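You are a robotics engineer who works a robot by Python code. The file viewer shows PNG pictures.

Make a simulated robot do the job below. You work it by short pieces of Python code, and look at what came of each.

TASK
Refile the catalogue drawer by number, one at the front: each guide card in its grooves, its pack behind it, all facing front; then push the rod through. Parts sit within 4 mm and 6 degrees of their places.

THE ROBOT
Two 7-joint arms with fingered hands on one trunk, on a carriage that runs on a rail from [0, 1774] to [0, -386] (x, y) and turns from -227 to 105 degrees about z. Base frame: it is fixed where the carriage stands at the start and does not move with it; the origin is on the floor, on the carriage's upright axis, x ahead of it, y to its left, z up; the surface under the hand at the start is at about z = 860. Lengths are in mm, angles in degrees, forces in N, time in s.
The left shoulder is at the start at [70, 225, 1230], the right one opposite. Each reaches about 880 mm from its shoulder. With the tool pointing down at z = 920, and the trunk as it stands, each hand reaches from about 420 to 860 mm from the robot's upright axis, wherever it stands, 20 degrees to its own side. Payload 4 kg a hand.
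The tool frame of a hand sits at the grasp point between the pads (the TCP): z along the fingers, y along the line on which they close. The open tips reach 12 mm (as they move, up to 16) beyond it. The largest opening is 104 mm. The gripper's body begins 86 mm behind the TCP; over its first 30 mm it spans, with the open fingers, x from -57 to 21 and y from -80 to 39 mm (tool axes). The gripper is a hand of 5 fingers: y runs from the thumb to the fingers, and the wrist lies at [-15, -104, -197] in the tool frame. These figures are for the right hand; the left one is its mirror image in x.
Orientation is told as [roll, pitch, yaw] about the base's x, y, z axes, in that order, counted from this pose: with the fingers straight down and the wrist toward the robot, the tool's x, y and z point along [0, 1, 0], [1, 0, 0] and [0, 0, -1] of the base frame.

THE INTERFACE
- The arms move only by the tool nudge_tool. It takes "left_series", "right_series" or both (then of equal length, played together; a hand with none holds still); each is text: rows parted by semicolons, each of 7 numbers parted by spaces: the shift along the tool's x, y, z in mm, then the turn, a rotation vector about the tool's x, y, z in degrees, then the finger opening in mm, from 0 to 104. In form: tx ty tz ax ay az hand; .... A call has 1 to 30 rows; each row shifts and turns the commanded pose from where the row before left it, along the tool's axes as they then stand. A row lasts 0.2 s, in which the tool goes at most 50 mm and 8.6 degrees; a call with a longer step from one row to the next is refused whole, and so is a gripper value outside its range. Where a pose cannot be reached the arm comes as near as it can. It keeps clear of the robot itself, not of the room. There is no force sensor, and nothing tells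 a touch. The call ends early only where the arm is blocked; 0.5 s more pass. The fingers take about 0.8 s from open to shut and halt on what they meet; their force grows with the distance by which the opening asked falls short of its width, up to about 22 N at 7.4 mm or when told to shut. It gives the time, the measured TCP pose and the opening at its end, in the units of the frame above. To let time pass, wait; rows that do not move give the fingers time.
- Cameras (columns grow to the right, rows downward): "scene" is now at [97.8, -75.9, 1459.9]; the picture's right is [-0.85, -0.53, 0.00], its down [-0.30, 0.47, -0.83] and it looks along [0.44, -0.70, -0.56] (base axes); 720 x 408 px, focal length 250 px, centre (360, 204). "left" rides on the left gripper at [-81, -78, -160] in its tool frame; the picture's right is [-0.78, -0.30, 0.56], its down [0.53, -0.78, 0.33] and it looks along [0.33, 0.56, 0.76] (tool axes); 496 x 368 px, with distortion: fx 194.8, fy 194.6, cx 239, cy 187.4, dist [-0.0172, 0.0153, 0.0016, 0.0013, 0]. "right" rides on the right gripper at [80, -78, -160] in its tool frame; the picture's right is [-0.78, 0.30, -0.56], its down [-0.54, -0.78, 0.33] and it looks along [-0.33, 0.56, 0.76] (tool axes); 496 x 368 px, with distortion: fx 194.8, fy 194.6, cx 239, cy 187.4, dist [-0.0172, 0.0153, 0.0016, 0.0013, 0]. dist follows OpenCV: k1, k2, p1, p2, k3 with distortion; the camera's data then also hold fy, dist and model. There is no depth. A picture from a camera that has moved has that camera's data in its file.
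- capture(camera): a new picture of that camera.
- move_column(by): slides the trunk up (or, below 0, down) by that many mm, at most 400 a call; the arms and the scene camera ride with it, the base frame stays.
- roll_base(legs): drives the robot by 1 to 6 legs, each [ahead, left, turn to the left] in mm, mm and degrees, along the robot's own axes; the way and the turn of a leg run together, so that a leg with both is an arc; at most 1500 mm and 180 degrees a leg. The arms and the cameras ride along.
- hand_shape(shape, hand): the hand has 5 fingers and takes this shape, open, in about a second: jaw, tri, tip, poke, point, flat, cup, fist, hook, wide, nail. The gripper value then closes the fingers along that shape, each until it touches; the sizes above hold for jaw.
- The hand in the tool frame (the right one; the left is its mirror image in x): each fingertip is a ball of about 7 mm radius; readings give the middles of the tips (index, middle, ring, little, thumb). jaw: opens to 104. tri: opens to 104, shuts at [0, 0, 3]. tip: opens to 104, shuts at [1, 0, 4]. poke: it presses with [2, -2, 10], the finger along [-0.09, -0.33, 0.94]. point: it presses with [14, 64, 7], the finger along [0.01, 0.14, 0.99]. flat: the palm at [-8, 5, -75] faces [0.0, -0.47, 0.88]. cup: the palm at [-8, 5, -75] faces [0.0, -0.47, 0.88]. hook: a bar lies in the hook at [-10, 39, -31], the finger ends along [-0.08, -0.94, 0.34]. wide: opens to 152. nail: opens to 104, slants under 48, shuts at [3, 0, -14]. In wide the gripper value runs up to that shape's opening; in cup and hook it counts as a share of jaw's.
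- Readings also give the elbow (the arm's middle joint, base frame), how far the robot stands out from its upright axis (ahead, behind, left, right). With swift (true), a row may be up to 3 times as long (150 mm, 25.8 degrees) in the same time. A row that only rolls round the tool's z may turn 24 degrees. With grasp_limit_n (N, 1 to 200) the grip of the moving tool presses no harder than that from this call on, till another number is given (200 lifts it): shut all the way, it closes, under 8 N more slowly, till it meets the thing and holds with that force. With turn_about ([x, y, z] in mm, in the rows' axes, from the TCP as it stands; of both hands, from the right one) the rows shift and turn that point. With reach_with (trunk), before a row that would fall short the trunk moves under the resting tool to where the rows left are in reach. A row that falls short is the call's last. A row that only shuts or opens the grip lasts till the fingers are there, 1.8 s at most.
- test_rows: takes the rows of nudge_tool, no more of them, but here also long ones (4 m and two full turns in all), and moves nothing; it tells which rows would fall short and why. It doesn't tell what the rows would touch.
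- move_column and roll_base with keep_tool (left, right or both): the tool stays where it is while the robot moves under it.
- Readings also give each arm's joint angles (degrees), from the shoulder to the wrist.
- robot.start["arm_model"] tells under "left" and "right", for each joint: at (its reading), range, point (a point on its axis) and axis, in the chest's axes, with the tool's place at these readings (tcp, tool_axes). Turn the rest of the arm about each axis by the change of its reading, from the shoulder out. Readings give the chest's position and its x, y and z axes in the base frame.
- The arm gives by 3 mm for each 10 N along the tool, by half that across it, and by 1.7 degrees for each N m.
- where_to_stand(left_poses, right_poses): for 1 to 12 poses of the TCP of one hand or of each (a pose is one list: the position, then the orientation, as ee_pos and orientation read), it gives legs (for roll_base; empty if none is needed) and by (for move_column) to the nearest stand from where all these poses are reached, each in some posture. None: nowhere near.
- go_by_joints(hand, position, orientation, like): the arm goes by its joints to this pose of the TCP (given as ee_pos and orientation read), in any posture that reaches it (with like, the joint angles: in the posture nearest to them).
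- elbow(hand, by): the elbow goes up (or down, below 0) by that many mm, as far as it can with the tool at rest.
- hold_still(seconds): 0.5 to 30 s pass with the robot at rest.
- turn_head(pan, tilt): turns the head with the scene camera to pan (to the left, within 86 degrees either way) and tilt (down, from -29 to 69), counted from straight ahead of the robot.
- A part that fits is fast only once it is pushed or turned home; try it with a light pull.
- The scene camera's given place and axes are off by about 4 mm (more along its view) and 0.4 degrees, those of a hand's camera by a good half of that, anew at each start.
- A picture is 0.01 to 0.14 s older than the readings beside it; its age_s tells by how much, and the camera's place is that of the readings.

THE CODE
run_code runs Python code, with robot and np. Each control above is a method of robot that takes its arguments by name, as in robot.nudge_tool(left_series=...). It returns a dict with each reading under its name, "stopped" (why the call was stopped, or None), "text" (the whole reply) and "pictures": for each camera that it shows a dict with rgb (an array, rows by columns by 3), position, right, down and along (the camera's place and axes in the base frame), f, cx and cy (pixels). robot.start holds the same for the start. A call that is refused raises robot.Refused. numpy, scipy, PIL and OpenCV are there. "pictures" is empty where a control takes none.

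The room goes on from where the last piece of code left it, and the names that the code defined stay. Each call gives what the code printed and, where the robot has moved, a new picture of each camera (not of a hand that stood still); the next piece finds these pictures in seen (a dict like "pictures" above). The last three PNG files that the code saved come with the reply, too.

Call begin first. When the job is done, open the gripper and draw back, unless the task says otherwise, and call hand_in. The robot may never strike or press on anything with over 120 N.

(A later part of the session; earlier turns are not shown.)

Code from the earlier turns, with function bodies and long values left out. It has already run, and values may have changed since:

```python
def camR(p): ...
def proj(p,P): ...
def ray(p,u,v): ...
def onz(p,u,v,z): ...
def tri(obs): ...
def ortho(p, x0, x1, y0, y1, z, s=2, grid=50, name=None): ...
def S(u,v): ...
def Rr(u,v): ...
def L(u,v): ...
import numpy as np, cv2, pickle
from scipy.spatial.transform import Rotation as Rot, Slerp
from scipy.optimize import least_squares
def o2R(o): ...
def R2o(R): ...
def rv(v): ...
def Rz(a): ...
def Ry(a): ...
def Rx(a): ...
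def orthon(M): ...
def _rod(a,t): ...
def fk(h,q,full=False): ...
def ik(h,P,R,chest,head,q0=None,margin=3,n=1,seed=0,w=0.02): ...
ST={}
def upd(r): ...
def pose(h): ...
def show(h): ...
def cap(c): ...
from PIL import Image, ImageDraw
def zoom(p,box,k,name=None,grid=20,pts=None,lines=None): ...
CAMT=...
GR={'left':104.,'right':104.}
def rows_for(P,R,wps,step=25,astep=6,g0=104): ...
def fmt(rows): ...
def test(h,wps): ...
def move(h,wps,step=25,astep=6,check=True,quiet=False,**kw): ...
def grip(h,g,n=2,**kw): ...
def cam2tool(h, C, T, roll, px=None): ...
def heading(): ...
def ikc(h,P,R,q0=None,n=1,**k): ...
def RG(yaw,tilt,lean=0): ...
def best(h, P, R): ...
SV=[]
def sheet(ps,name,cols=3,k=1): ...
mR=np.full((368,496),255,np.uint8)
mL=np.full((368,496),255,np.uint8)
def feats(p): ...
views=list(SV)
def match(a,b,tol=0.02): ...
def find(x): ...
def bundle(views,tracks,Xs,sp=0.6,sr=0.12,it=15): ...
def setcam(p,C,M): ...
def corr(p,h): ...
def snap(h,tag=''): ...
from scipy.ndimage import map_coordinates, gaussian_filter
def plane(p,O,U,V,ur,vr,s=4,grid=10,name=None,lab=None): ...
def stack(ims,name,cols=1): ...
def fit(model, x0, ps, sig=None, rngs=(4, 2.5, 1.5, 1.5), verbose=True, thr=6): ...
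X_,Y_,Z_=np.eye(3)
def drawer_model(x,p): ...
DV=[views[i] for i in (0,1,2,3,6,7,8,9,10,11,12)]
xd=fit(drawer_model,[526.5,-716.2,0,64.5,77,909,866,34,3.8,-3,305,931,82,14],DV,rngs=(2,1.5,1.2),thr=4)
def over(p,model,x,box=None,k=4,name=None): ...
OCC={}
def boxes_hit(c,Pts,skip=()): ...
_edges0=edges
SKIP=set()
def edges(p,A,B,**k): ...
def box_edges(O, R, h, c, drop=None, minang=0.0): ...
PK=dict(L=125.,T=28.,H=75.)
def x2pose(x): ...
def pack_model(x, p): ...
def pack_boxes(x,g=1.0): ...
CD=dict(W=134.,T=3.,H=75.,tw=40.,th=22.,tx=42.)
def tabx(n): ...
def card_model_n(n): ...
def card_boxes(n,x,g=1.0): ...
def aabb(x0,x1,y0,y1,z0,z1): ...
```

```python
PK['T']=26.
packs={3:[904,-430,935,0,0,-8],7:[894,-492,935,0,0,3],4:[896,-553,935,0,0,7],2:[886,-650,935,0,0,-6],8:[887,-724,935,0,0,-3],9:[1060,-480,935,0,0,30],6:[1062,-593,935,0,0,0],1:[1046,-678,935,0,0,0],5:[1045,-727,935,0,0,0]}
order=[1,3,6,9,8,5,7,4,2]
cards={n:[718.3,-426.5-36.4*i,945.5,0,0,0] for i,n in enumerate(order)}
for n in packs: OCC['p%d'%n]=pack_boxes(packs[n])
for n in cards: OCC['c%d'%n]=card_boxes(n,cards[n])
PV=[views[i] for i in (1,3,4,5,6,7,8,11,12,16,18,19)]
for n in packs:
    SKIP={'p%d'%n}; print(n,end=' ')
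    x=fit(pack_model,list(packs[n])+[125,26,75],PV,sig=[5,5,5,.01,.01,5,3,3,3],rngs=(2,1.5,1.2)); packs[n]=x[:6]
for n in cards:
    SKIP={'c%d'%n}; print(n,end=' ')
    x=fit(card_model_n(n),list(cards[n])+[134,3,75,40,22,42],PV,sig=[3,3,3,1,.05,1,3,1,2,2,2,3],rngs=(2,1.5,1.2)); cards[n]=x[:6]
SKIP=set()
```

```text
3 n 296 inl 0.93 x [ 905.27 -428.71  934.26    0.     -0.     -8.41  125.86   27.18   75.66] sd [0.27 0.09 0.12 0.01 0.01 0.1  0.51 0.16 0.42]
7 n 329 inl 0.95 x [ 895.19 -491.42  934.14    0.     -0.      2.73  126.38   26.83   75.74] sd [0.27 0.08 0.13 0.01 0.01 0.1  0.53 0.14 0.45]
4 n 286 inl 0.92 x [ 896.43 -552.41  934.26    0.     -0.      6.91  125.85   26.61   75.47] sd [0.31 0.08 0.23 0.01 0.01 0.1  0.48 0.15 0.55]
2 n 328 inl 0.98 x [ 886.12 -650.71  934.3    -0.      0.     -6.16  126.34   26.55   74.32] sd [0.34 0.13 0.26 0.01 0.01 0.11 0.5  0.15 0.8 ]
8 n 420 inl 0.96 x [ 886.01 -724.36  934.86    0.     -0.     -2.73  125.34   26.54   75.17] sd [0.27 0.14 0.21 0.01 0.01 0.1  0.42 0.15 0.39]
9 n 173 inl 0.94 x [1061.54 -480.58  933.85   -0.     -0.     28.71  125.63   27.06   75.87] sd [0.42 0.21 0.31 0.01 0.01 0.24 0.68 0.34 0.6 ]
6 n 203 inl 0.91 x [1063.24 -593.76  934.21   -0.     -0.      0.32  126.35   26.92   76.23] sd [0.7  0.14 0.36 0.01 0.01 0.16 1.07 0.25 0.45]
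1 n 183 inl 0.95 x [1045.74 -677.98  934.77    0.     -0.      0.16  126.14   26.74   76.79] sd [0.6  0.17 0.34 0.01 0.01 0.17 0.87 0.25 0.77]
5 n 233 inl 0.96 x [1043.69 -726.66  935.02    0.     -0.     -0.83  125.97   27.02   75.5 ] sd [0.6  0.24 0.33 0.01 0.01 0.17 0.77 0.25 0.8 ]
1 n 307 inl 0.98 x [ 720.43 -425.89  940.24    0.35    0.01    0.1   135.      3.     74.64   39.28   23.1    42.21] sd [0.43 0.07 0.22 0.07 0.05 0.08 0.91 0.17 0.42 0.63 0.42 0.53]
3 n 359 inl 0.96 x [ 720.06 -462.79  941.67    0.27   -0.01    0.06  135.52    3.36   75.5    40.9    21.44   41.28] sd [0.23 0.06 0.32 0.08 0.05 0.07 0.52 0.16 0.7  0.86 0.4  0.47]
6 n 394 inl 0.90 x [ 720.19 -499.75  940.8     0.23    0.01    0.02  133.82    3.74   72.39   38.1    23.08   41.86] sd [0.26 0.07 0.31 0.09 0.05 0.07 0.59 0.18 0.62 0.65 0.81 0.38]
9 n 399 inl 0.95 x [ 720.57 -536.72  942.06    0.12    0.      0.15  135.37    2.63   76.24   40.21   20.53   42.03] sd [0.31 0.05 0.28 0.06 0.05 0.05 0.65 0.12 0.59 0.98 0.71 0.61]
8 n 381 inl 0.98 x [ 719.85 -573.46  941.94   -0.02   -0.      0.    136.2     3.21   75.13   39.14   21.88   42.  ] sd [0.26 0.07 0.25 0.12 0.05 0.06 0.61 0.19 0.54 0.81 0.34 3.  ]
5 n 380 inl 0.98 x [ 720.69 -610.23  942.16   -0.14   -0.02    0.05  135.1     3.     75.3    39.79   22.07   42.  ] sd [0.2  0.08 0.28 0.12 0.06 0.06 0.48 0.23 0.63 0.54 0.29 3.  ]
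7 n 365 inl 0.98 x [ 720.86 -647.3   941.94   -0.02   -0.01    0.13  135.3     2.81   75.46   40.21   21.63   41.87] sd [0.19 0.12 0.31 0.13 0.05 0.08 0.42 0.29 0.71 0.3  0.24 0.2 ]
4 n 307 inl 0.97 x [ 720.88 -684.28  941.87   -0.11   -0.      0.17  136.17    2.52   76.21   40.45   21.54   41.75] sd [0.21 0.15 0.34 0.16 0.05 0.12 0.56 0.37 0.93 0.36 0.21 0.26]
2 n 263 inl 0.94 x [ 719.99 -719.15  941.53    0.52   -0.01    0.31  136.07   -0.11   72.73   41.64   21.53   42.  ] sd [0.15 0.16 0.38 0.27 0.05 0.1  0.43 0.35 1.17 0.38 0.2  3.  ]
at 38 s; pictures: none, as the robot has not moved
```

```python
CD['W']=135.
for i,n in enumerate(order): cards[n]=np.array([720.4,-426-36.87*i,941.8,0,0,0.1]); OCC['c%d'%n]=card_boxes(n,cards[n])
for n in packs: packs[n][2]=934.4; OCC['p%d'%n]=pack_boxes(packs[n])
SKIP={'c2'}; print(fit(card_model_n(2),cards[2],PV,sig=[3,3,3,1,.05,1],rngs=(1.5,1.2))); SKIP=set()
def search(h,C,T,pxs=((170,130),(120,200),(240,80),(100,100)),rolls=range(-180,180,20)):
    out=[]
    for px in pxs:
        if h=='left': px=(478-px[0],px[1])
        for roll in rolls:
            P,R=cam2tool(h,np.array(C,float),T,roll,px); e,q=ikc(h,P,R)[0]
            if e<1: out.append((px,roll,P,R,q)); print(px,roll,P.round(),R2o(R).round(),q.round())
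    return out
o=search('right',[330,-560,1100],[540,-560,1110],pxs=((100,100),(90,200)))
```

```text
n 253 inl 0.96 x [ 721.05 -720.71  941.88   -0.2    -0.      0.07] sd [0.13 0.15 0.2  0.18 0.05 0.1 ]
[ 721.05 -720.71  941.88   -0.2    -0.      0.07]
(100, 100) -180 [ 462. -462. 1206.] [-142.   33.   49.] [ 54.   8. -81. 123. -29. -53. -75.]
(100, 100) -160 [ 460. -502. 1233.] [-129.   17.   55.] [ 45.   7. -70. 126. -30. -49. -66.]
(100, 100) -140 [ 460. -549. 1245.] [-118.    0.   58.] [ 34.   4. -58. 127. -29. -43. -60.]
(100, 100) -120 [ 460. -597. 1241.] [-107.  -17.   57.] [ 22.  -3. -45. 128. -23. -37. -59.]
(100, 100) -100 [ 461. -641. 1220.] [-95. -33.  53.] [ 12. -12. -35. 128. -14. -33. -58.]
(100, 100) -80 [ 463. -675. 1186.] [-77. -48.  42.] [  6. -19. -27. 128.  -6. -31. -54.]
(100, 100) -60 [ 465. -695. 1142.] [-48. -59.  20.] [  3. -20. -23. 126.  -9. -32. -35.]
(100, 100) -40 [ 467. -699. 1093.] [ -8. -60. -14.] [  1. -20. -20. 124. -11. -33. -14.]
(100, 100) -20 [ 469. -686. 1047.] [ 23. -51. -39.] [ -2. -20. -20. 122. -12. -35.   5.]
(100, 100) 0 [ 471. -658. 1007.] [ 43. -36. -52.] [ -5. -20. -21. 120. -12. -37.  23.]
(100, 100) 20 [ 472. -618.  980.] [ 56. -20. -57.] [ -8. -20. -23. 118. -10. -39.  40.]
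(100, 100) 40 [ 473. -571.  968.] [ 67.  -3. -58.] [-10. -20. -26. 116.  -8. -42.  57.]
(100, 100) 60 [ 473. -523.  972.] [ 78.  14. -56.] [-12. -20. -30. 115.  -4. -43.  74.]
(100, 100) 80 [ 472. -479.  993.] [ 90.  30. -50.] [-12. -20. -35. 115.  -0. -45.  91.]
(100, 100) 100 [ 470. -445. 1027.] [108.  44. -39.] [-12. -20. -39. 116.   4. -45. 109.]
(100, 100) 120 [ 468. -425. 1071.] [135.  54. -17.] [  78.    4. -112.  117.  -19.  -65. -104.]
(100, 100) 140 [ 466. -421. 1120.] [170.  54.  12.] [  70.    6. -102.  119.  -23.  -61.  -95.]
(100, 100) 160 [ 464. -434. 1166.] [-162.   46.   35.] [ 62.   8. -92. 121. -26. -57. -85.]
(90, 200) -180 [ 485. -446. 1133.] [-122.   52.   65.] [ 67.   7. -86. 121.   2. -61. -79.]
(90, 200) -160 [ 483. -461. 1170.] [-112.   33.   73.] [ 58.   9. -75. 123.   2. -53. -73.]
(90, 200) -140 [ 482. -489. 1200.] [-107.   14.   76.] [ 48.   9. -64. 125.   4. -45. -68.]
(90, 200) -120 [ 481. -525. 1219.] [-102.   -5.   77.] [ 37.   7. -52. 125.   8. -38. -64.]
(90, 200) -100 [ 480. -565. 1224.] [-98. -25.  77.] [ 27.   3. -41. 125.  14. -31. -62.]
(90, 200) -80 [ 481. -605. 1215.] [-92. -44.  75.] [ 18.  -3. -32. 124.  23. -25. -60.]
(90, 200) -60 [ 482. -639. 1194.] [-81. -63.  67.] [ 11.  -9. -25. 122.  31. -20. -58.]
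(90, 200) -40 [ 483. -664. 1161.] [-37. -79.  26.] [  5. -16. -20. 119.  38. -16. -54.]
(90, 200) -20 [ 485. -676. 1123.] [ 47. -72. -55.] [ -0. -20. -18. 117.  35. -12. -38.]
(90, 200) 0 [ 487. -674. 1082.] [ 66. -54. -72.] [ -3. -20. -19. 114.  -7.  -9.  20.]
(90, 200) 20 [ 489. -659. 1045.] [ 74. -35. -76.] [  5.  -0. -38. 112. 119.  34. -72.]
(90, 200) 40 [ 490. -631. 1015.] [ 79. -15. -78.] [  1.  -5. -38. 111. 123.  37. -62.]
(90, 200) 60 [ 491. -595.  996.] [ 83.   4. -77.] [ -2. -10. -40. 110. 129.  41. -54.]
(90, 200) 80 [ 492. -555.  991.] [ 88.  24. -75.] [ -4. -13. -42. 110. 137.  46. -44.]
(90, 200) 100 [ 491. -515. 1000.] [ 95.  43. -70.] [ -5. -17. -45. 112. 145.  52. -35.]
(90, 200) 120 [ 490. -481. 1021.] [110.  61. -58.] [  89.   -4. -118.  113.    8.  -80.  -97.]
(90, 200) 140 [ 489. -456. 1054.] [151.  74. -18.] [  82.    0. -108.  116.    5.  -74.  -91.]
(90, 200) 160 [ 487. -444. 1092.] [-146.   69.   44.] [ 75.   4. -97. 118.   3. -68. -85.]
at 38 s; pictures: none, as the robot has not moved
```

```python
def vcam(h,P,R):
    t,M=CAMT[h]; Mc=M@R.T
    return dict(position=np.array(P)+R@t,right=Mc[0],down=Mc[1],along=Mc[2],f=194.8,fy=194.6,cx=239,cy=187.4,dist=np.array([-0.0172,0.0153,0.0016,0.0013,0]))
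Pr,Rr_=cam2tool('right',np.array([330,-640,1130.]),[520,-520,1100],10,(110,150)); print(Pr,R2o(Rr_))
print(proj(vcam('right',Pr,Rr_),[[520,-520,1060],[520,-520,1160]]))
move('right',[([470,-740,1080],RG(20,25)),(Pr,Rr_)])
move('left',[([520,-520,1060],RG(-60,0))])
HS={}
for sh in('jaw','tri','tip','nail'):
    upd(robot.hand_shape(shape=sh,hand='left'))
    for g in(60,40,26,15,3):
        grip('left',g,3); print(sh,g,ST['left_opening'],ST['left_fingertips'])
        if g in(26,3):
            p=snap('right'); p['L']=pose('left'); HS[sh,g]=p
    grip('left',104,3)
ims=[]
for k,p in HS.items():
    P,R=p['L']; ims.append(plane(p,P,R[:,1],-R[:,2],(-70,70),(-30,110),s=2.7,lab=str(k)))
stack(ims,'a.png',4)
```

```text
[ 496.71 -637.69 1028.58] [ 48.37 -31.29 -22.69]
[[120.96 188.94]
 [ 92.7   80.2 ]]
right pos [496.2, -636.7, 1025.9] ori [48.6, -31.2, -22.7] open 103.7 q [21.1, 12.1, -29.5, 109.9, 40.3, -40.4, 26.3] elb [13.3, -735.4, 924.2] chest [0.3, -382.7, 1229.8] t 41.6 stop None
left pos [518.8, -519.8, 1061.4] ori [-0.2, 0.3, -60.2] open 104.0 q [48.3, 42.9, -31.8, 122.5, 56.9, -94.3, 26.0] elb [473.5, -161.5, 1072.5] chest [0.4, -382.6, 1229.8] t 43.6 stop None
jaw 60 58.9 [[-6.1, 37.5, 4.8], [11.7, 37.9, 4.4], [26.6, 38.2, 0.3], [42.3, 38.8, -12.1], [-0.4, -36.6, 3.5]]
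jaw 40 41.8 [[-6.2, 26.6, 3.5], [10.9, 26.5, 3.1], [26.8, 26.8, -0.2], [42.5, 29.4, -11.7], [-0.4, -27.8, 1.8]]
jaw 26 27.0 [[-6.0, 19.9, 4.7], [11.4, 19.4, 3.8], [27.5, 20.6, -0.2], [43.1, 22.9, -12.3], [0.4, -20.6, 3.0]]
jaw 15 15.9 [[-6.3, 13.3, 3.0], [11.0, 14.1, 2.5], [27.1, 15.2, 0.3], [42.8, 17.5, -12.2], [-1.1, -10.9, 1.6]]
jaw 3 1.5 [[-5.7, 8.7, 3.9], [11.0, 8.7, 4.3], [27.1, 8.9, -0.3], [43.3, 11.1, -12.2], [0.4, -9.7, 2.7]]
tri 60 60.8 [[-8.2, 36.5, 3.8], [8.6, 36.8, 3.9], [24.8, -7.2, -54.7], [36.8, -8.9, -61.3], [0.1, -38.0, 3.0]]
tri 40 40.0 [[-9.0, 28.6, 4.3], [8.2, 28.0, 4.3], [24.8, -7.2, -54.7], [36.4, -8.1, -60.8], [-0.6, -28.0, 3.7]]
tri 26 26.2 [[-8.7, 20.6, 3.5], [9.1, 20.1, 3.8], [24.8, -7.2, -54.7], [35.6, -7.6, -61.5], [0.1, -21.6, 3.1]]
tri 15 15.0 [[-8.0, 14.7, 3.6], [9.2, 13.8, 4.2], [24.8, -7.2, -54.7], [35.6, -7.6, -61.5], [-0.7, -15.8, 3.4]]
tri 3 2.5 [[-9.0, 8.3, 4.3], [8.4, 9.3, 3.4], [24.8, -7.2, -54.7], [35.6, -7.6, -61.5], [-0.2, -9.9, 2.6]]
tip 60 59.4 [[-0.1, 37.0, 4.8], [9.1, -4.4, -47.5], [24.8, -7.2, -54.7], [35.6, -7.6, -61.5], [0.6, -38.1, 2.9]]
tip 40 38.6 [[-0.2, 26.9, 4.6], [9.1, -4.4, -47.5], [24.8, -7.2, -54.7], [35.6, -7.6, -61.5], [0.4, -28.5, 2.8]]
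tip 26 21.7 [[-0.1, 19.9, 3.8], [9.1, -4.4, -47.5], [24.8, -7.2, -54.7], [35.6, -7.6, -61.5], [0.7, -19.8, 3.3]]
tip 15 12.1 [[0.2, 15.5, 4.2], [9.1, -4.4, -47.5], [24.8, -7.2, -54.7], [37.0, -7.6, -61.9], [0.6, -14.4, 3.3]]
tip 3 2.7 [[-0.3, 8.9, 3.6], [9.1, -4.4, -47.5], [24.8, -7.2, -54.7], [37.0, -7.6, -61.9], [-0.6, -9.2, 3.5]]
nail 60 60.3 [[-0.2, 37.3, -4.6], [9.0, -4.0, -47.9], [24.7, -7.7, -55.8], [37.0, -7.6, -61.9], [0.0, -37.4, -5.9]]
nail 40 40.7 [[-2.1, 27.2, -13.9], [9.0, -4.0, -47.9], [24.7, -7.7, -55.8], [37.0, -7.6, -61.9], [-1.5, -27.5, -15.3]]
nail 26 26.3 [[-2.3, 20.0, -14.1], [9.7, -4.2, -47.2], [25.0, -6.5, -55.0], [36.0, -8.7, -61.9], [-2.1, -21.2, -15.2]]
nail 15 14.9 [[-2.6, 15.0, -13.2], [9.7, -4.2, -47.2], [25.0, -6.5, -55.0], [36.0, -8.7, -61.9], [-2.7, -15.7, -15.0]]
nail 3 3.9 [[-3.9, 9.0, -13.1], [9.7, -4.2, -47.2], [25.4, -7.2, -55.9], [36.0, -8.7, -61.9], [-3.0, -9.1, -15.0]]
at 90 s; pictures: scene, right, left, a.png
```

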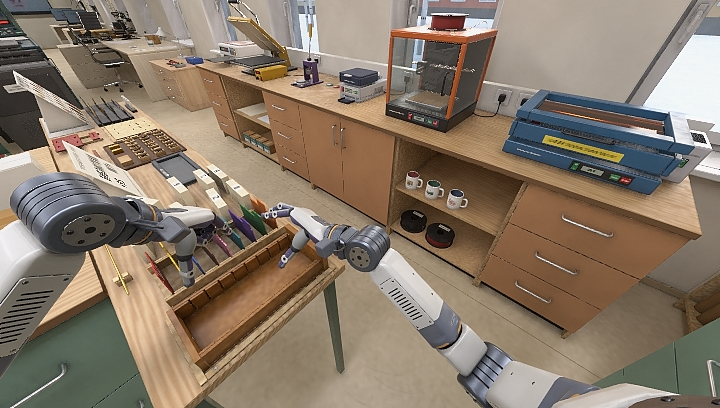

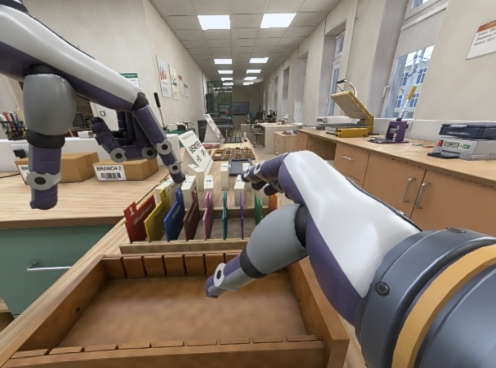

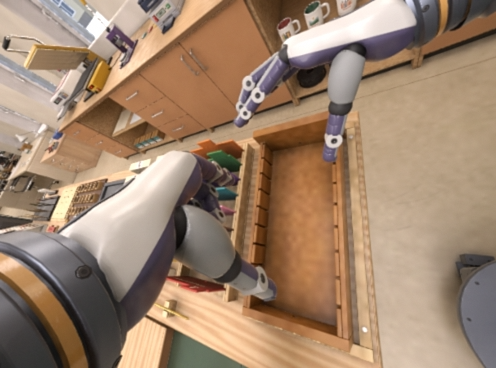

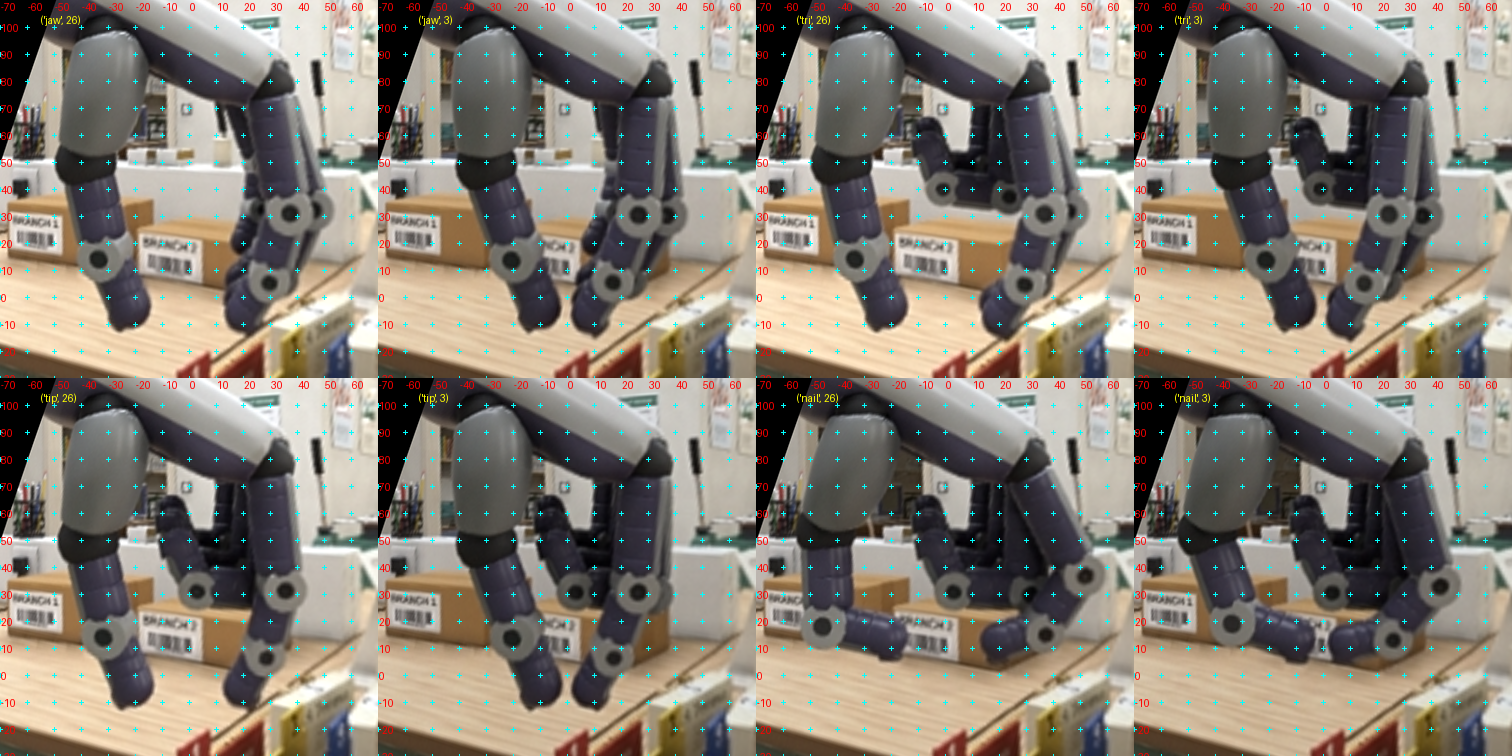

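```python
def refine(p,verbose=False,sp=0.5,sr=0.1):
    global SKIP
    C0=p['position'].copy(); segs=drawer_model(xd,p); sk=SKIP; SKIP={'drawer'}
    def m(x,p_):
        Ri=rv(x[3:]).T
        return [None if s_ is None else tuple(C0+Ri@(a-C0-x[:3]) for a in s_) for s_ in segs]
    try: x=fit(m,np.zeros(6),[p],sig=[sp]*3+[sr]*3,rngs=(2,1.2),verbose=verbose,thr=4)
    finally: SKIP=sk
    setcam(p,C0+x[:3],camR(p)@rv(x[3:]).T)
    if 'tcp' in p: p['tcp2']=C0+x[:3]+rv(x[3:])@(p['tcp']-C0); p['R2']=rv(x[3:])@p['R']
    p['dx']=x; return p
upd(robot.hand_shape(shape='tri',hand='left')); grip('left',16,1)
move('right',[([400,-760,1060],None)])
move('left',[([526,-600,1000],RG(-90,0))])
Rw=RG(-90,0)
def rel(h,d,rot=(0,0,0),n=1,g=None,extra=0,**kw):
    P,R=pose(h)
    if g is not None: GR[h]=g
    row=list(R.T@np.array(d,float)/n)+list(R.T@np.array(rot,float)/n)+[GR[h]]
    r=upd(robot.nudge_tool(**{h+'_series':fmt([row]*n+[[0]*6+[GR[h]]]*extra)},**kw))
    if r['stopped']: show(h); raise RuntimeError('STOPPED: '+str(r['stopped']))
    return r
cum=np.zeros(3); base=None
for d in [(0,0,0),(0,0,0),(0,.5,0),(0,.5,0),(0,.5,0),(0,-.5,0),(0,-.5,0),(0,-.5,0),(1,0,0),(-1,0,0),(0,0,-5),(0,0,-5),(0,0,-15),(0,0,5),(0,0,20)]:
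    rel('left',d); cum+=d; p=refine(snap('left'))
    if base is None: base=p['tcp2'].copy(); print(base)
    print(d,'read',p['tcp']-base-cum,'vis',p['tcp2']-base-cum,'ori',R2o(p['R']),R2o(p['R2']),ST['chest position'][2])
```

```text
right pos [401.4, -759.2, 1058.9] ori [48.5, -31.2, -22.5] open 103.7 q [17.9, 36.3, -17.2, 117.4, 69.7, -38.7, 18.5] elb [-91.2, -832.8, 973.2] chest [0.1, -383.0, 1229.8] t 96.4 stop None
left pos [525.0, -601.2, 998.4] ori [0.5, 0.0, -89.9] open 16.3 q [49.6, 33.3, -39.4, 102.9, 65.0, -81.8, -8.8] elb [475.8, -216.0, 1052.1] chest [0.2, -382.8, 1229.8] t 98.0 stop None
[ 526.54 -602.03  998.71]
(0, 0, 0) read [-1.34  0.83 -0.31] vis [0. 0. 0.] ori [  0.5  -0.1 -89.8] [  0.44  -0.11 -89.84] 1229.8
(0, 0, 0) read [-1.34  1.03 -0.31] vis [ 0.02  0.23 -0.08] ori [  0.5  -0.1 -89.8] [  0.45  -0.14 -89.82] 1229.8
(0, 0.5, 0) read [-2.14  2.23  1.19] vis [-1.76  0.98  0.6 ] ori [  0.5  -0.1 -89.8] [  0.46  -0.09 -89.82] 1229.8
(0, 0.5, 0) read [-0.94  2.33 -0.81] vis [ 0.49  2.13 -0.61] ori [  0.5  -0.1 -89.8] [  0.46  -0.09 -89.84] 1229.8
(0, 0.5, 0) read [-0.94  3.13  0.59] vis [0.6  2.89 1.33] ori [  0.5   0.  -89.8] [  0.45  -0.05 -89.76] 1229.8
(0, -0.5, 0) read [-0.84  3.73  0.49] vis [0.8  3.47 1.19] ori [  0.5  -0.1 -89.8] [  0.44  -0.14 -89.78] 1229.8
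(0, -0.5, 0) read [-0.84  4.23  0.49] vis [0.68 4.01 1.19] ori [  0.5   0.  -89.8] [  0.46  -0.03 -89.78] 1229.8
(0, -0.5, 0) read [-0.14  2.23 -0.81] vis [ 1.71  1.78 -0.8 ] ori [  0.5  -0.1 -89.8] [  0.45  -0.15 -89.78] 1229.8
(1, 0, 0) read [ 1.16  2.83 -0.31] vis [ 2.69  1.45 -0.54] ori [  0.5  -0.1 -89.8] [  0.45  -0.12 -89.77] 1229.8
(-1, 0, 0) read [0.26 4.03 0.99] vis [1.07 3.34 0.14] ori [  0.5  -0.1 -89.8] [  0.46  -0.13 -89.79] 1229.8
(0, 0, -5) read [-0.64  4.13 -0.31] vis [-0.44  4.34 -0.18] ori [  0.5   0.  -89.8] [  0.45   0.04 -89.79] 1229.8
(0, 0, -5) read [0.06 3.53 0.29] vis [1.57 3.39 0.66] ori [  0.4  -0.1 -89.8] [  0.26  -0.09 -89.88] 1229.8
(0, 0, -15) read [ 2.26  3.93 -0.21] vis [2.38 4.15 0.78] ori [  0.4  -0.1 -89.8] [  0.38  -0.08 -89.8 ] 1229.8
(0, 0, 5) read [ 0.56  4.33 -0.41] vis [ 0.76  4.83 -0.2 ] ori [  0.5  -0.1 -89.8] [  0.43  -0.08 -89.69] 1229.8
(0, 0, 20) read [0.76 4.23 0.09] vis [2.33 3.55 0.  ] ori [  0.5  -0.1 -89.8] [  0.41  -0.13 -89.8 ] 1229.8
at 105 s; pictures: scene, right, left
```

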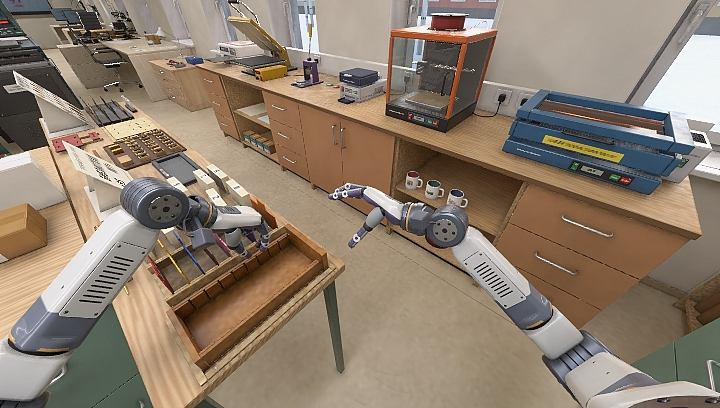

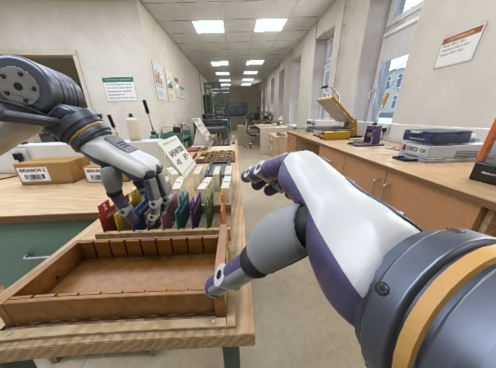

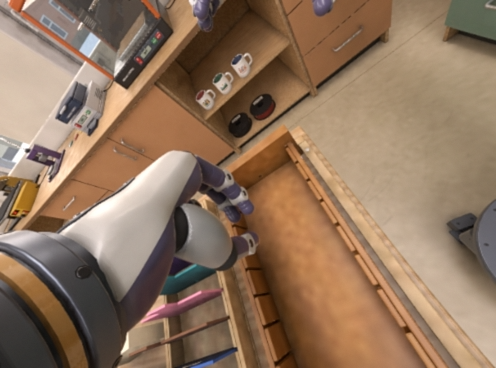

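```python
def cast(p,uv):
    out=[]
    bs=[b for n,v in OCC.items() for b in v]+[aabb(450,602,-721,-400,855,865.3),aabb(423,2000,-752,-313,830,859.5),aabb(-3000,4000,-4000,4000,-10,0),aabb(-400,3000,-2200,-1550,0,880)]
    K=np.array([[p['f'],0,p['cx']],[0,p.get('fy',p['f']),p['cy']],[0,0,1.]])
    xy=cv2.undistortPoints(np.array(uv,float)[:,None,:],K,np.array(p.get('dist',np.zeros(5)),float))[:,0]
    D=np.c_[xy,np.ones(len(xy))]@camR(p); c=p['position']; best=np.full(len(D),3000.)
    for O,R,h in bs:
        o=R.T@(c-O); d=D@R; d=np.where(np.abs(d)<1e-9,1e-9,d); t1=(-h-o)/d; t2=(h-o)/d
        tn=np.minimum(t1,t2).max(1); tf=np.maximum(t1,t2).min(1); best=np.where((tn<tf)&(tn>0)&(tn<best),tn,best)
    return c+D*best[:,None]
def track(a,b,mask=None):
    ga=cv2.cvtColor(a['rgb'],cv2.COLOR_RGB2GRAY); gb=cv2.cvtColor(b['rgb'],cv2.COLOR_RGB2GRAY)
    m=mask if mask is not None else {'left':mL,'right':mR}[a['h']]
    u=cv2.goodFeaturesToTrack(ga,600,0.005,5,mask=cv2.erode(m,np.ones((15,15),np.uint8)))[:,0]
    X=cast(a,u); g=proj(b,X).astype(np.float32)
    v,st,er=cv2.calcOpticalFlowPyrLK(ga,gb,u,g.copy(),winSize=(11,11),maxLevel=1,flags=cv2.OPTFLOW_USE_INITIAL_FLOW); ok=st[:,0]>0
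    X,v=X[ok],v[ok]; q=dict(b)
    def f(x):
        setcam(q,b['position']+x[:3],camR(b)@rv(x[3:]).T); return (proj(q,X)-v).ravel()/0.15
    r=least_squares(f,np.zeros(6),loss='cauchy',x_scale=[1,1,1,.1,.1,.1]); f(r.x)
    return q,r.x
ps=SV[-15:]; ds=np.cumsum([(0,0,0),(0,0,0),(0,.5,0),(0,.5,0),(0,.5,0),(0,-.5,0),(0,-.5,0),(0,-.5,0),(1,0,0),(-1,0,0),(0,0,-5),(0,0,-5),(0,0,-15),(0,0,5),(0,0,20)],0)
for p,d in zip(ps,ds):
    q,x=track(ps[0],p); dR=Rot.from_matrix(camR(q).T@camR(ps[0])).as_rotvec()
    tc=q['position']+Rot.from_rotvec(dR).apply(ps[0]['tcp']-ps[0]['position'])
    print(d,'true move',tc-ps[0]['tcp'],'err',tc-ps[0]['tcp']-d,'rot',np.degrees(dR),'read',p['tcp']-ps[0]['tcp'])
```

```text
[0. 0. 0.] true move [-0. -0. -0.] err [-0. -0. -0.] rot [ 0. -0.  0.] read [0. 0. 0.]
[0. 0. 0.] true move [-0.01  0.14  0.07] err [-0.01  0.14  0.07] rot [0.01 0.   0.01] read [0.  0.2 0. ]
[0.  0.5 0. ] true move [ 0.05  1.54 -0.2 ] err [ 0.05  1.04 -0.2 ] rot [ 0.01 -0.01  0.03] read [-0.8  1.9  1.5]
[0. 1. 0.] true move [ 0.71  2.12 -0.01] err [ 0.71  1.12 -0.01] rot [ 0.01 -0.02  0.02] read [ 0.4  2.5 -0.5]
[0.  1.5 0. ] true move [1.56 2.94 0.  ] err [1.56 1.44 0.  ] rot [ 0.01 -0.    0.03] read [0.4 3.8 0.9]
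[0. 1. 0.] true move [1.79 3.09 0.12] err [1.79 2.09 0.12] rot [0.01 0.01 0.04] read [0.5 3.9 0.8]
[0.  0.5 0. ] true move [ 1.72  3.08 -0.06] err [ 1.72  2.58 -0.06] rot [0.01 0.01 0.04] read [0.5 3.9 0.8]
[0. 0. 0.] true move [ 1.67  1.63 -0.18] err [ 1.67  1.63 -0.18] rot [0.01 0.03 0.03] read [ 1.2  1.4 -0.5]
[1. 0. 0.] true move [3.06 1.81 0.07] err [2.06 1.81 0.07] rot [0.01 0.   0.02] read [3.5 2.  0. ]
[0. 0. 0.] true move [2.31 2.36 0.01] err [2.31 2.36 0.01] rot [-0.02 -0.    0.03] read [1.6 3.2 1.3]
[ 0.  0. -5.] true move [ 1.67  3.33 -4.73] err [1.67 3.33 0.27] rot [0.04 0.01 0.03] read [ 0.7  3.3 -5. ]
[  0.   0. -10.] true move [ 1.38  1.83 -9.9 ] err [1.38 1.83 0.1 ] rot [0.02 0.06 0.  ] read [ 1.4  2.7 -9.4]
[  0.   0. -25.] true move [  2.58   2.75 -23.71] err [2.58 2.75 1.29] rot [-0.06  0.09  0.02] read [  3.6   3.1 -24.9]
[  0.   0. -20.] true move [  2.38   2.76 -19.6 ] err [2.38 2.76 0.4 ] rot [-0.03  0.06  0.07] read [  1.9   3.5 -20.1]
[0. 0. 0.] true move [2.38 2.64 0.6 ] err [2.38 2.64 0.6 ] rot [-0.   -0.03  0.03] read [2.1 3.4 0.4]
at 105 s; pictures: none, as the robot has not moved
```

```python
def handpts(h,P,R,shape='jaw'):
    sx=1 if h=='left' else -1
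    if shape=='fist': L=[[x*sx,y,z] for x in(-28,58) for y in(-52,41) for z in(-12,-86)]
    else: L=[[x*sx,y,z] for x in(-24,58) for y in(-68,74) for z in(11,-86)]
    L+=[[-81*sx+a,-78+b,-160+c] for a in(-25,25) for b in(-25,25) for c in(-25,15)]
    return np.array(P)+np.array(L,float)@R.T
for px in((70,150),(70,220),(110,80)):
  for roll in(-40,-20,0,20):
    P,R=cam2tool('right',np.array([350,-735,1040.]),[526,-716,925],roll,px); e,q=ikc('right',P,R)[0]; hp=handpts('right',P,R,'fist')[:8]
    print(px,roll,round(e,1),P.round(),R2o(R).round(),q.round(),'hand',hp.min(0).round(),hp.max(0).round())
```

```text
(70, 150) -40 0.0 [ 497. -852.  988.] [-19. -37.   4.] [ 28.  24. -28. 103.  18. -39.   1.] hand [ 397. -907.  958.] [ 526. -799. 1092.]
(70, 150) -20 0.0 [ 472. -857.  948.] [  1. -34. -19.] [ 21.  20. -22. 104.  13. -46.  16.] hand [ 367. -921.  929.] [ 507. -803. 1043.]
(70, 150) 0 0.0 [ 446. -845.  911.] [ 17. -24. -37.] [ 16.  16. -19. 106.   8. -53.  32.] hand [ 338. -916.  884.] [ 484. -793. 1010.]
(70, 150) 20 0.0 [ 423. -819.  880.] [ 28. -11. -52.] [ 11.  13. -17. 108.   5. -61.  47.] hand [ 314. -900.  853.] [ 460. -763.  975.]
(70, 220) -40 0.0 [ 525. -818. 1018.] [-19. -49.  16.] [ 31.  26. -32.  98.  38. -21. -11.] hand [ 425. -883.  980.] [ 542. -773. 1114.]
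(70, 220) -20 0.0 [ 506. -839.  985.] [  6. -48. -14.] [ 21.  17. -20. 100.  26. -28.   3.] hand [ 399. -902.  950.] [ 528. -796. 1075.]
(70, 220) 0 0.0 [ 483. -845.  949.] [ 26. -39. -39.] [ 14.   7. -11. 102.  14. -35.  16.] hand [ 370. -915.  905.] [ 509. -794. 1045.]
(70, 220) 20 0.0 [ 459. -836.  914.] [ 37. -25. -56.] [  8.  -1.  -6. 105.   4. -42.  31.] hand [ 344. -911.  869.] [ 486. -780. 1009.]
(110, 80) -40 0.0 [ 460. -864.  944.] [-17. -20.  -3.] [ 33.  29. -35. 103.  18. -59.  10.] hand [ 376. -918.  929.] [ 499. -809. 1051.]
(110, 80) -20 0.0 [ 433. -849.  905.] [ -0. -15. -19.] [ 28.  28. -32. 104.  20. -64.  24.] hand [ 346. -916.  903.] [ 477. -799.  998.]
(110, 80) 0 0.0 [ 409. -818.  874.] [ 14.  -6. -33.] [ 23.  26. -29. 106.  22. -68.  39.] hand [ 318. -902.  866.] [ 455. -769.  967.]
(110, 80) 20 0.0 [ 392. -776.  854.] [ 26.   6. -44.] [ 18.  24. -27. 108.  25. -73.  54.] hand [ 296. -873.  835.] [ 436. -728.  948.]
at 105 s; pictures: none, as the robot has not moved
```

```python
upd(robot.hand_shape(shape='fist',hand='right'))
Pr,Rr_=cam2tool('right',np.array([350,-735,1050.]),[526,-716,925],-20,(75,215))
move('right',[([450,-840,1040],None),(Pr,Rr_)])
TILT=8; Rg=RG(-90,TILT)
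def settle(h,P,R,tol=0.8,atol=0.25,n=3):
    for i in range(n):
        p,r=pose(h); d=np.array(P)-p; a=np.degrees(Rot.from_matrix(R@r.T).as_rotvec())
        if np.abs(d).max()<tol and np.abs(a).max()<atol: break
        rel(h,d*0.7,a*0.8)
def tabpos(n): 
    O,R=x2pose(cards[n]); return O+R@[tabx(n),0,9]
G=tabpos(1)-Rg@[0,0,3.5]
GR['left']=22
move('left',[([560,-520,1020],None),(G+[0,0,45],Rg)]); settle('left',G+[0,0,45],Rg); show('left')
pl=snap('left'); pr=snap('right')
SKIP={'c1'}; x=fit(card_model_n(1),cards[1],[pl],sig=[1,1,1,.3,.05,.3],rngs=(1.5,1.2)); SKIP=set()
stack([over(pl,card_model_n(1),x,box=(180,120,420,340),k=3),zoom(pr,(0,100,240,320),3)],'a.png',2)
```

```text
right pos [503.6, -838.7, 985.9] ori [5.3, -44.3, -13.3] open 0.0 q [22.9, 19.5, -22.2, 100.7, 24.3, -32.2, 7.4] elb [-9.4, -777.0, 944.0] chest [0.6, -382.7, 1229.8] t 109.3 stop None
left pos [678.4, -426.0, 998.8] ori [7.7, -0.1, -90.0] open 21.9 q [43.3, 53.0, -25.8, 90.2, 80.1, -78.2, -40.8] elb [462.3, -101.9, 1089.0] chest [0.3, -383.0, 1229.8] t 111.9 stop None
left pos [678.9, -425.7, 998.9] ori [7.8, 0.0, -90.1] open 21.9 q [43.1, 53.2, -25.7, 90.8, 80.1, -78.1, -40.5] elb [461.2, -97.6, 1087.7] chest [0.2, -382.9, 1229.8] t 113.5 stop None
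n 35 inl 0.94 x [ 719.24 -425.72  941.21   -0.04   -0.      0.05] sd [0.6  0.52 1.34 0.16 0.05 0.21]
at 114 s; pictures: scene, right, left, a.png
```

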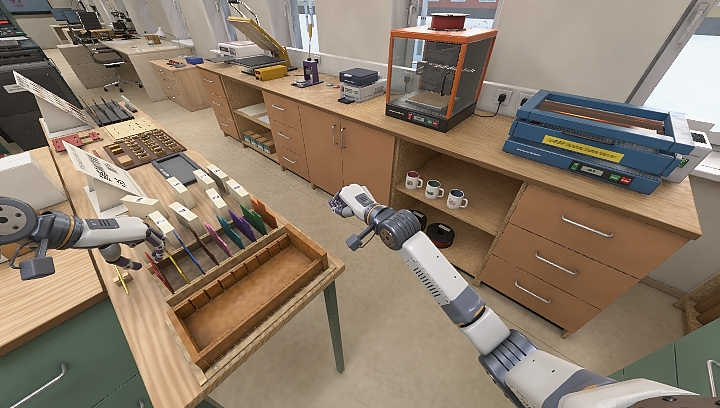

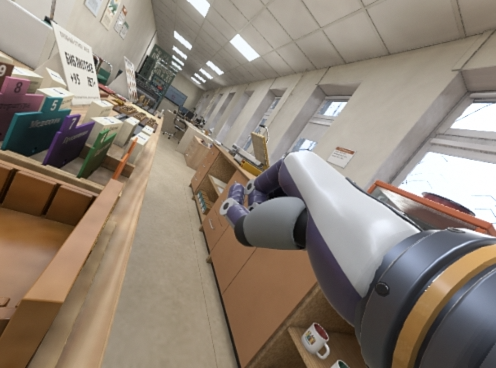

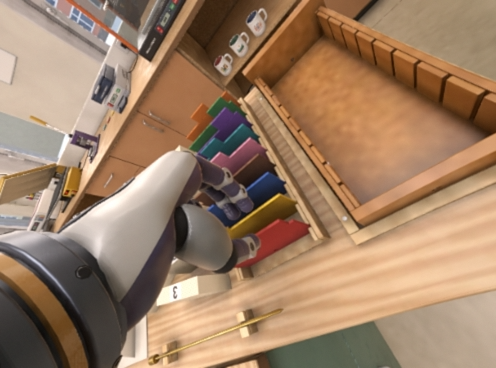

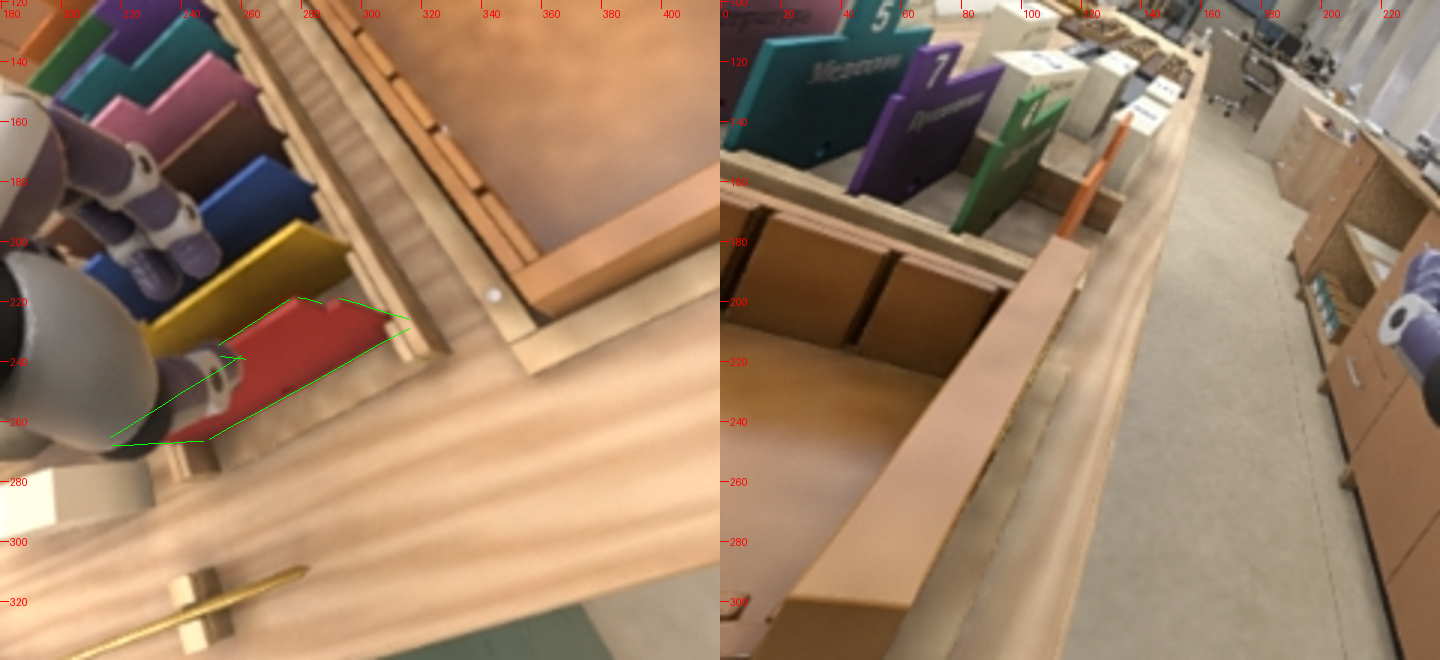

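```python
move('left',[(G,Rg)],step=12); 
p0=snap('left')
grip('left',0,1,grasp_limit_n=12); print(ST['left_opening'],ST['left_fingertips']); 
p1=snap('left')
rel('left',[0,0,12],n=3); p2=snap('left'); show('left')
stack([zoom(p,(180,130,380,330),2.5) for p in(p0,p1,p2)],'a.png',3)
```

```text
left pos [676.3, -425.7, 955.7] ori [8.6, 0.1, -90.1] open 21.9 q [37.8, 52.8, -26.0, 90.6, 78.4, -72.9, -42.9] elb [449.2, -95.1, 1073.1] chest [0.3, -383.0, 1229.8] t 115.5 stop None
0.4 [[-8.3, 4.7, 4.1], [9.2, 5.4, 3.5], [24.9, -6.8, -60.6], [36.4, -7.0, -67.2], [-0.3, -8.2, 3.0]]
left pos [675.9, -427.2, 967.7] ori [8.6, 0.1, -90.1] open 0.4 q [39.1, 52.9, -25.9, 91.0, 78.6, -74.2, -42.1] elb [452.2, -95.6, 1074.2] chest [0.3, -383.0, 1229.8] t 118.3 stop None
at 118 s; pictures: scene, left, a.png
```

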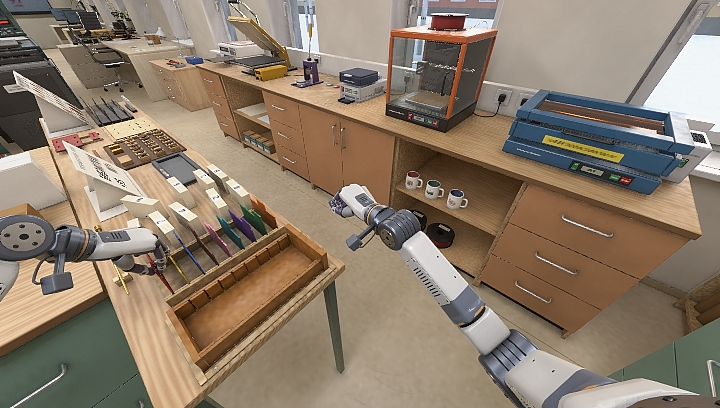

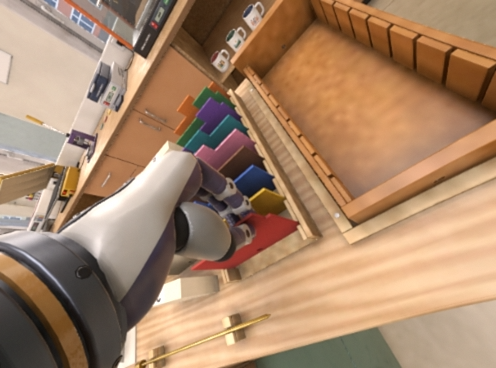

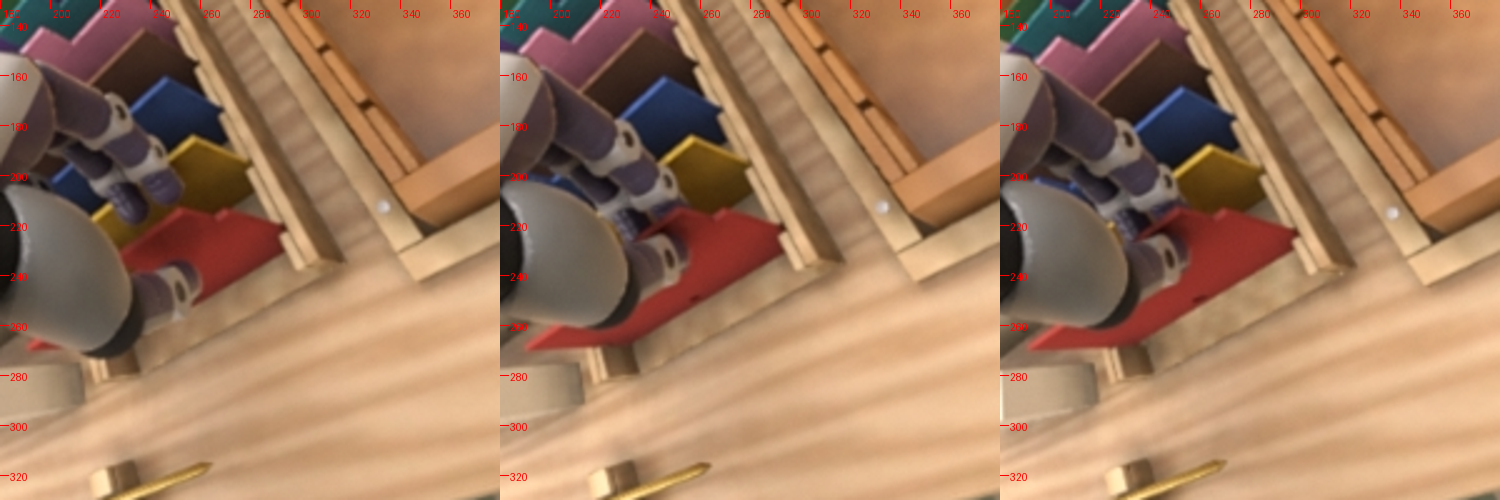

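```python
mLc=np.full((368,496),255,np.uint8); cv2.fillPoly(mLc,[np.array([[0,222],[55,222],[155,150],[190,143],[236,176],[254,200],[252,216],[256,232],[245,250],[222,264],[182,262],[125,368],[0,368]])],0)
def hand_boxes(P,R,g=3):
    B=[((0,-g/2-22,-44),(12,21,56)),((0,g/2+22,-44),(19,21,56)),((15,-20,-100),(45,65,35)),((0,-80,-180),(100,60,60))]
    return [(P+R@np.array(c,float),R,np.array(h,float)) for c,h in B]
def pose2x(O,R):
    e=Rot.from_matrix(R).as_euler('xyz',degrees=True); return np.r_[O,e]
def inhand(x,P,R):
    O,Rc=x2pose(x); return R.T@(O-P),R.T@Rc
def fromhand(H,P,R): return pose2x(P+R@H[0],R@H[1])
HOLD=inhand(cards[1],p1['tcp'],p1['R'])
rel('left',[0,0,28],n=5); pa=snap('left'); del OCC['c1']
rel('left',[0,0,50],n=4); pb=snap('left')
for p in(p2,pa,pb):
    p['mask']=mLc; x0=fromhand(HOLD,p['tcp'],p['R']); SKIP={'c1'}
    x=fit(card_model_n(1),x0,[p],sig=[2,1,2,3,2,2],rngs=(4,2.5,1.5,1.2)); print('   diff',x-x0); p['x']=x
SKIP=set()
stack([over(p,card_model_n(1),p['x'],box=(170,170,330,300),k=4) for p in(pa,pb)],'a.png',2)
```

```text
n 46 inl 1.00 x [ 719.76 -427.36  953.97    1.53    0.85   -0.01] sd [0.6  0.47 1.32 0.36 0.53 0.17]
   diff [-0.94  0.24  0.07  1.53  0.85 -0.11]
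n 52 inl 0.98 x [ 720.24 -425.34  981.      1.56    0.49    0.07] sd [0.6  0.49 1.17 0.34 0.48 0.15]
   diff [-0.06  2.46 -0.9   1.56  0.49 -0.03]
n 51 inl 0.98 x [ 720.7  -425.24 1031.77    1.91    0.76   -0.03] sd [0.58 0.46 1.78 0.47 0.54 0.17]
   diff [-1.5   1.76 -0.13  1.91  0.76 -0.13]
at 121 s; pictures: scene, left, a.png
```

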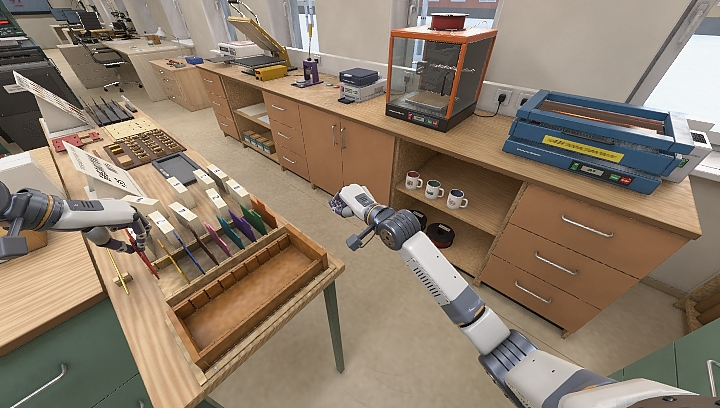

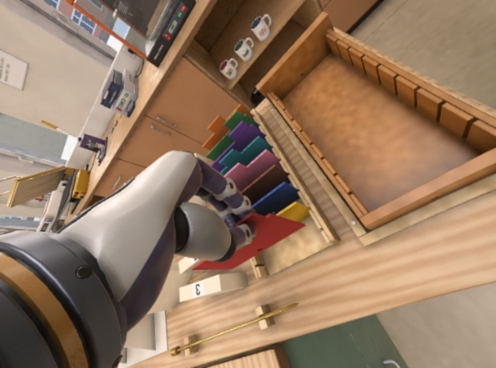

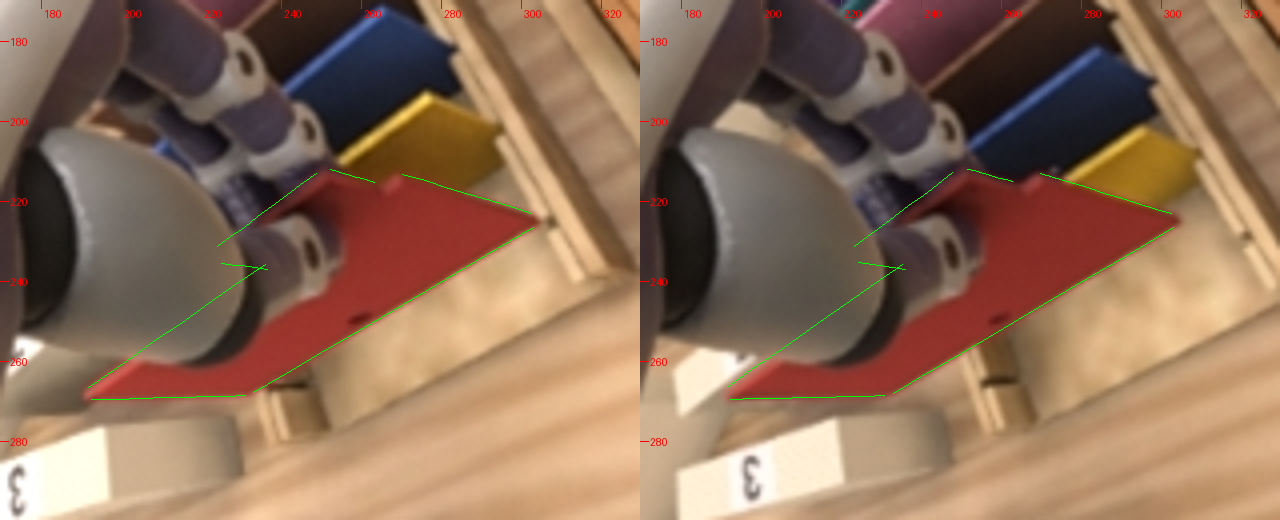

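```python
HOLD=inhand(pb['x'],pb['tcp'],pb['R'])
def slot(n,z=940.4):
    R=Rz(xd[2]); return np.array([xd[0],xd[1],0])+R@[0,(n-1)*xd[7],z]
def tool_for(O,Rc,H=None):
    H=H or HOLD; R=Rc@H[1].T; return np.array(O)-R@H[0],R
RD=Rz(xd[2])
Pr,Rr_=cam2tool('right',np.array([320,-700,1050.]),[526,-716,925],-25,(100,200)); hp=handpts('right',Pr,Rr_,'fist')[:8]; print(Pr,hp.min(0),hp.max(0))
move('right',[(Pr,Rr_)])
move('left',[tool_for([526,-430,1035],RD),tool_for(slot(1,1030),RD)],step=25)
P,R=tool_for(slot(1,1015),RD); move('left',[(P,R)],step=10); settle('left',P,R)
pl=snap('left'); pl['mask']=mLc; pr=snap('right')
refine(pl,True); refine(pr,True)
OCC['hand']=hand_boxes(pl['tcp'],pl['R'])
```

```text
[ 460.   -820.56  987.16] [ 350.48 -883.18  957.75] [ 487.53 -768.02 1078.23]
right pos [460.6, -820.9, 987.9] ori [2.1, -44.0, -17.0] open 0.0 q [13.5, 14.6, -17.4, 112.6, 10.2, -39.5, 10.5] elb [-31.8, -731.5, 913.9] chest [0.5, -383.2, 1229.8] t 121.8 stop None
left pos [482.6, -716.3, 1047.2] ori [9.0, -1.9, -90.0] open 0.4 q [60.9, 16.9, -48.5, 97.0, 51.1, -83.2, -0.1] elb [474.8, -329.2, 1081.6] chest [0.3, -383.1, 1229.8] t 126.4 stop None
left pos [482.4, -716.9, 1028.0] ori [9.4, -1.6, -89.9] open 0.4 q [59.1, 17.2, -49.6, 97.1, 49.5, -81.5, -0.4] elb [472.6, -324.6, 1070.3] chest [0.3, -383.1, 1229.8] t 127.1 stop None
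n 172 inl 0.94 x [ 2.29 -0.05  2.75 -0.04  0.5  -0.05] sd [0.68 0.42 1.06 0.07 0.19 0.07]
n 57 inl 0.93 x [ 2.02 -0.   -0.09 -0.01  0.21  0.4 ] sd [0.41 0.36 0.46 0.09 0.07 0.09]
at 127 s; pictures: scene, right, left
```

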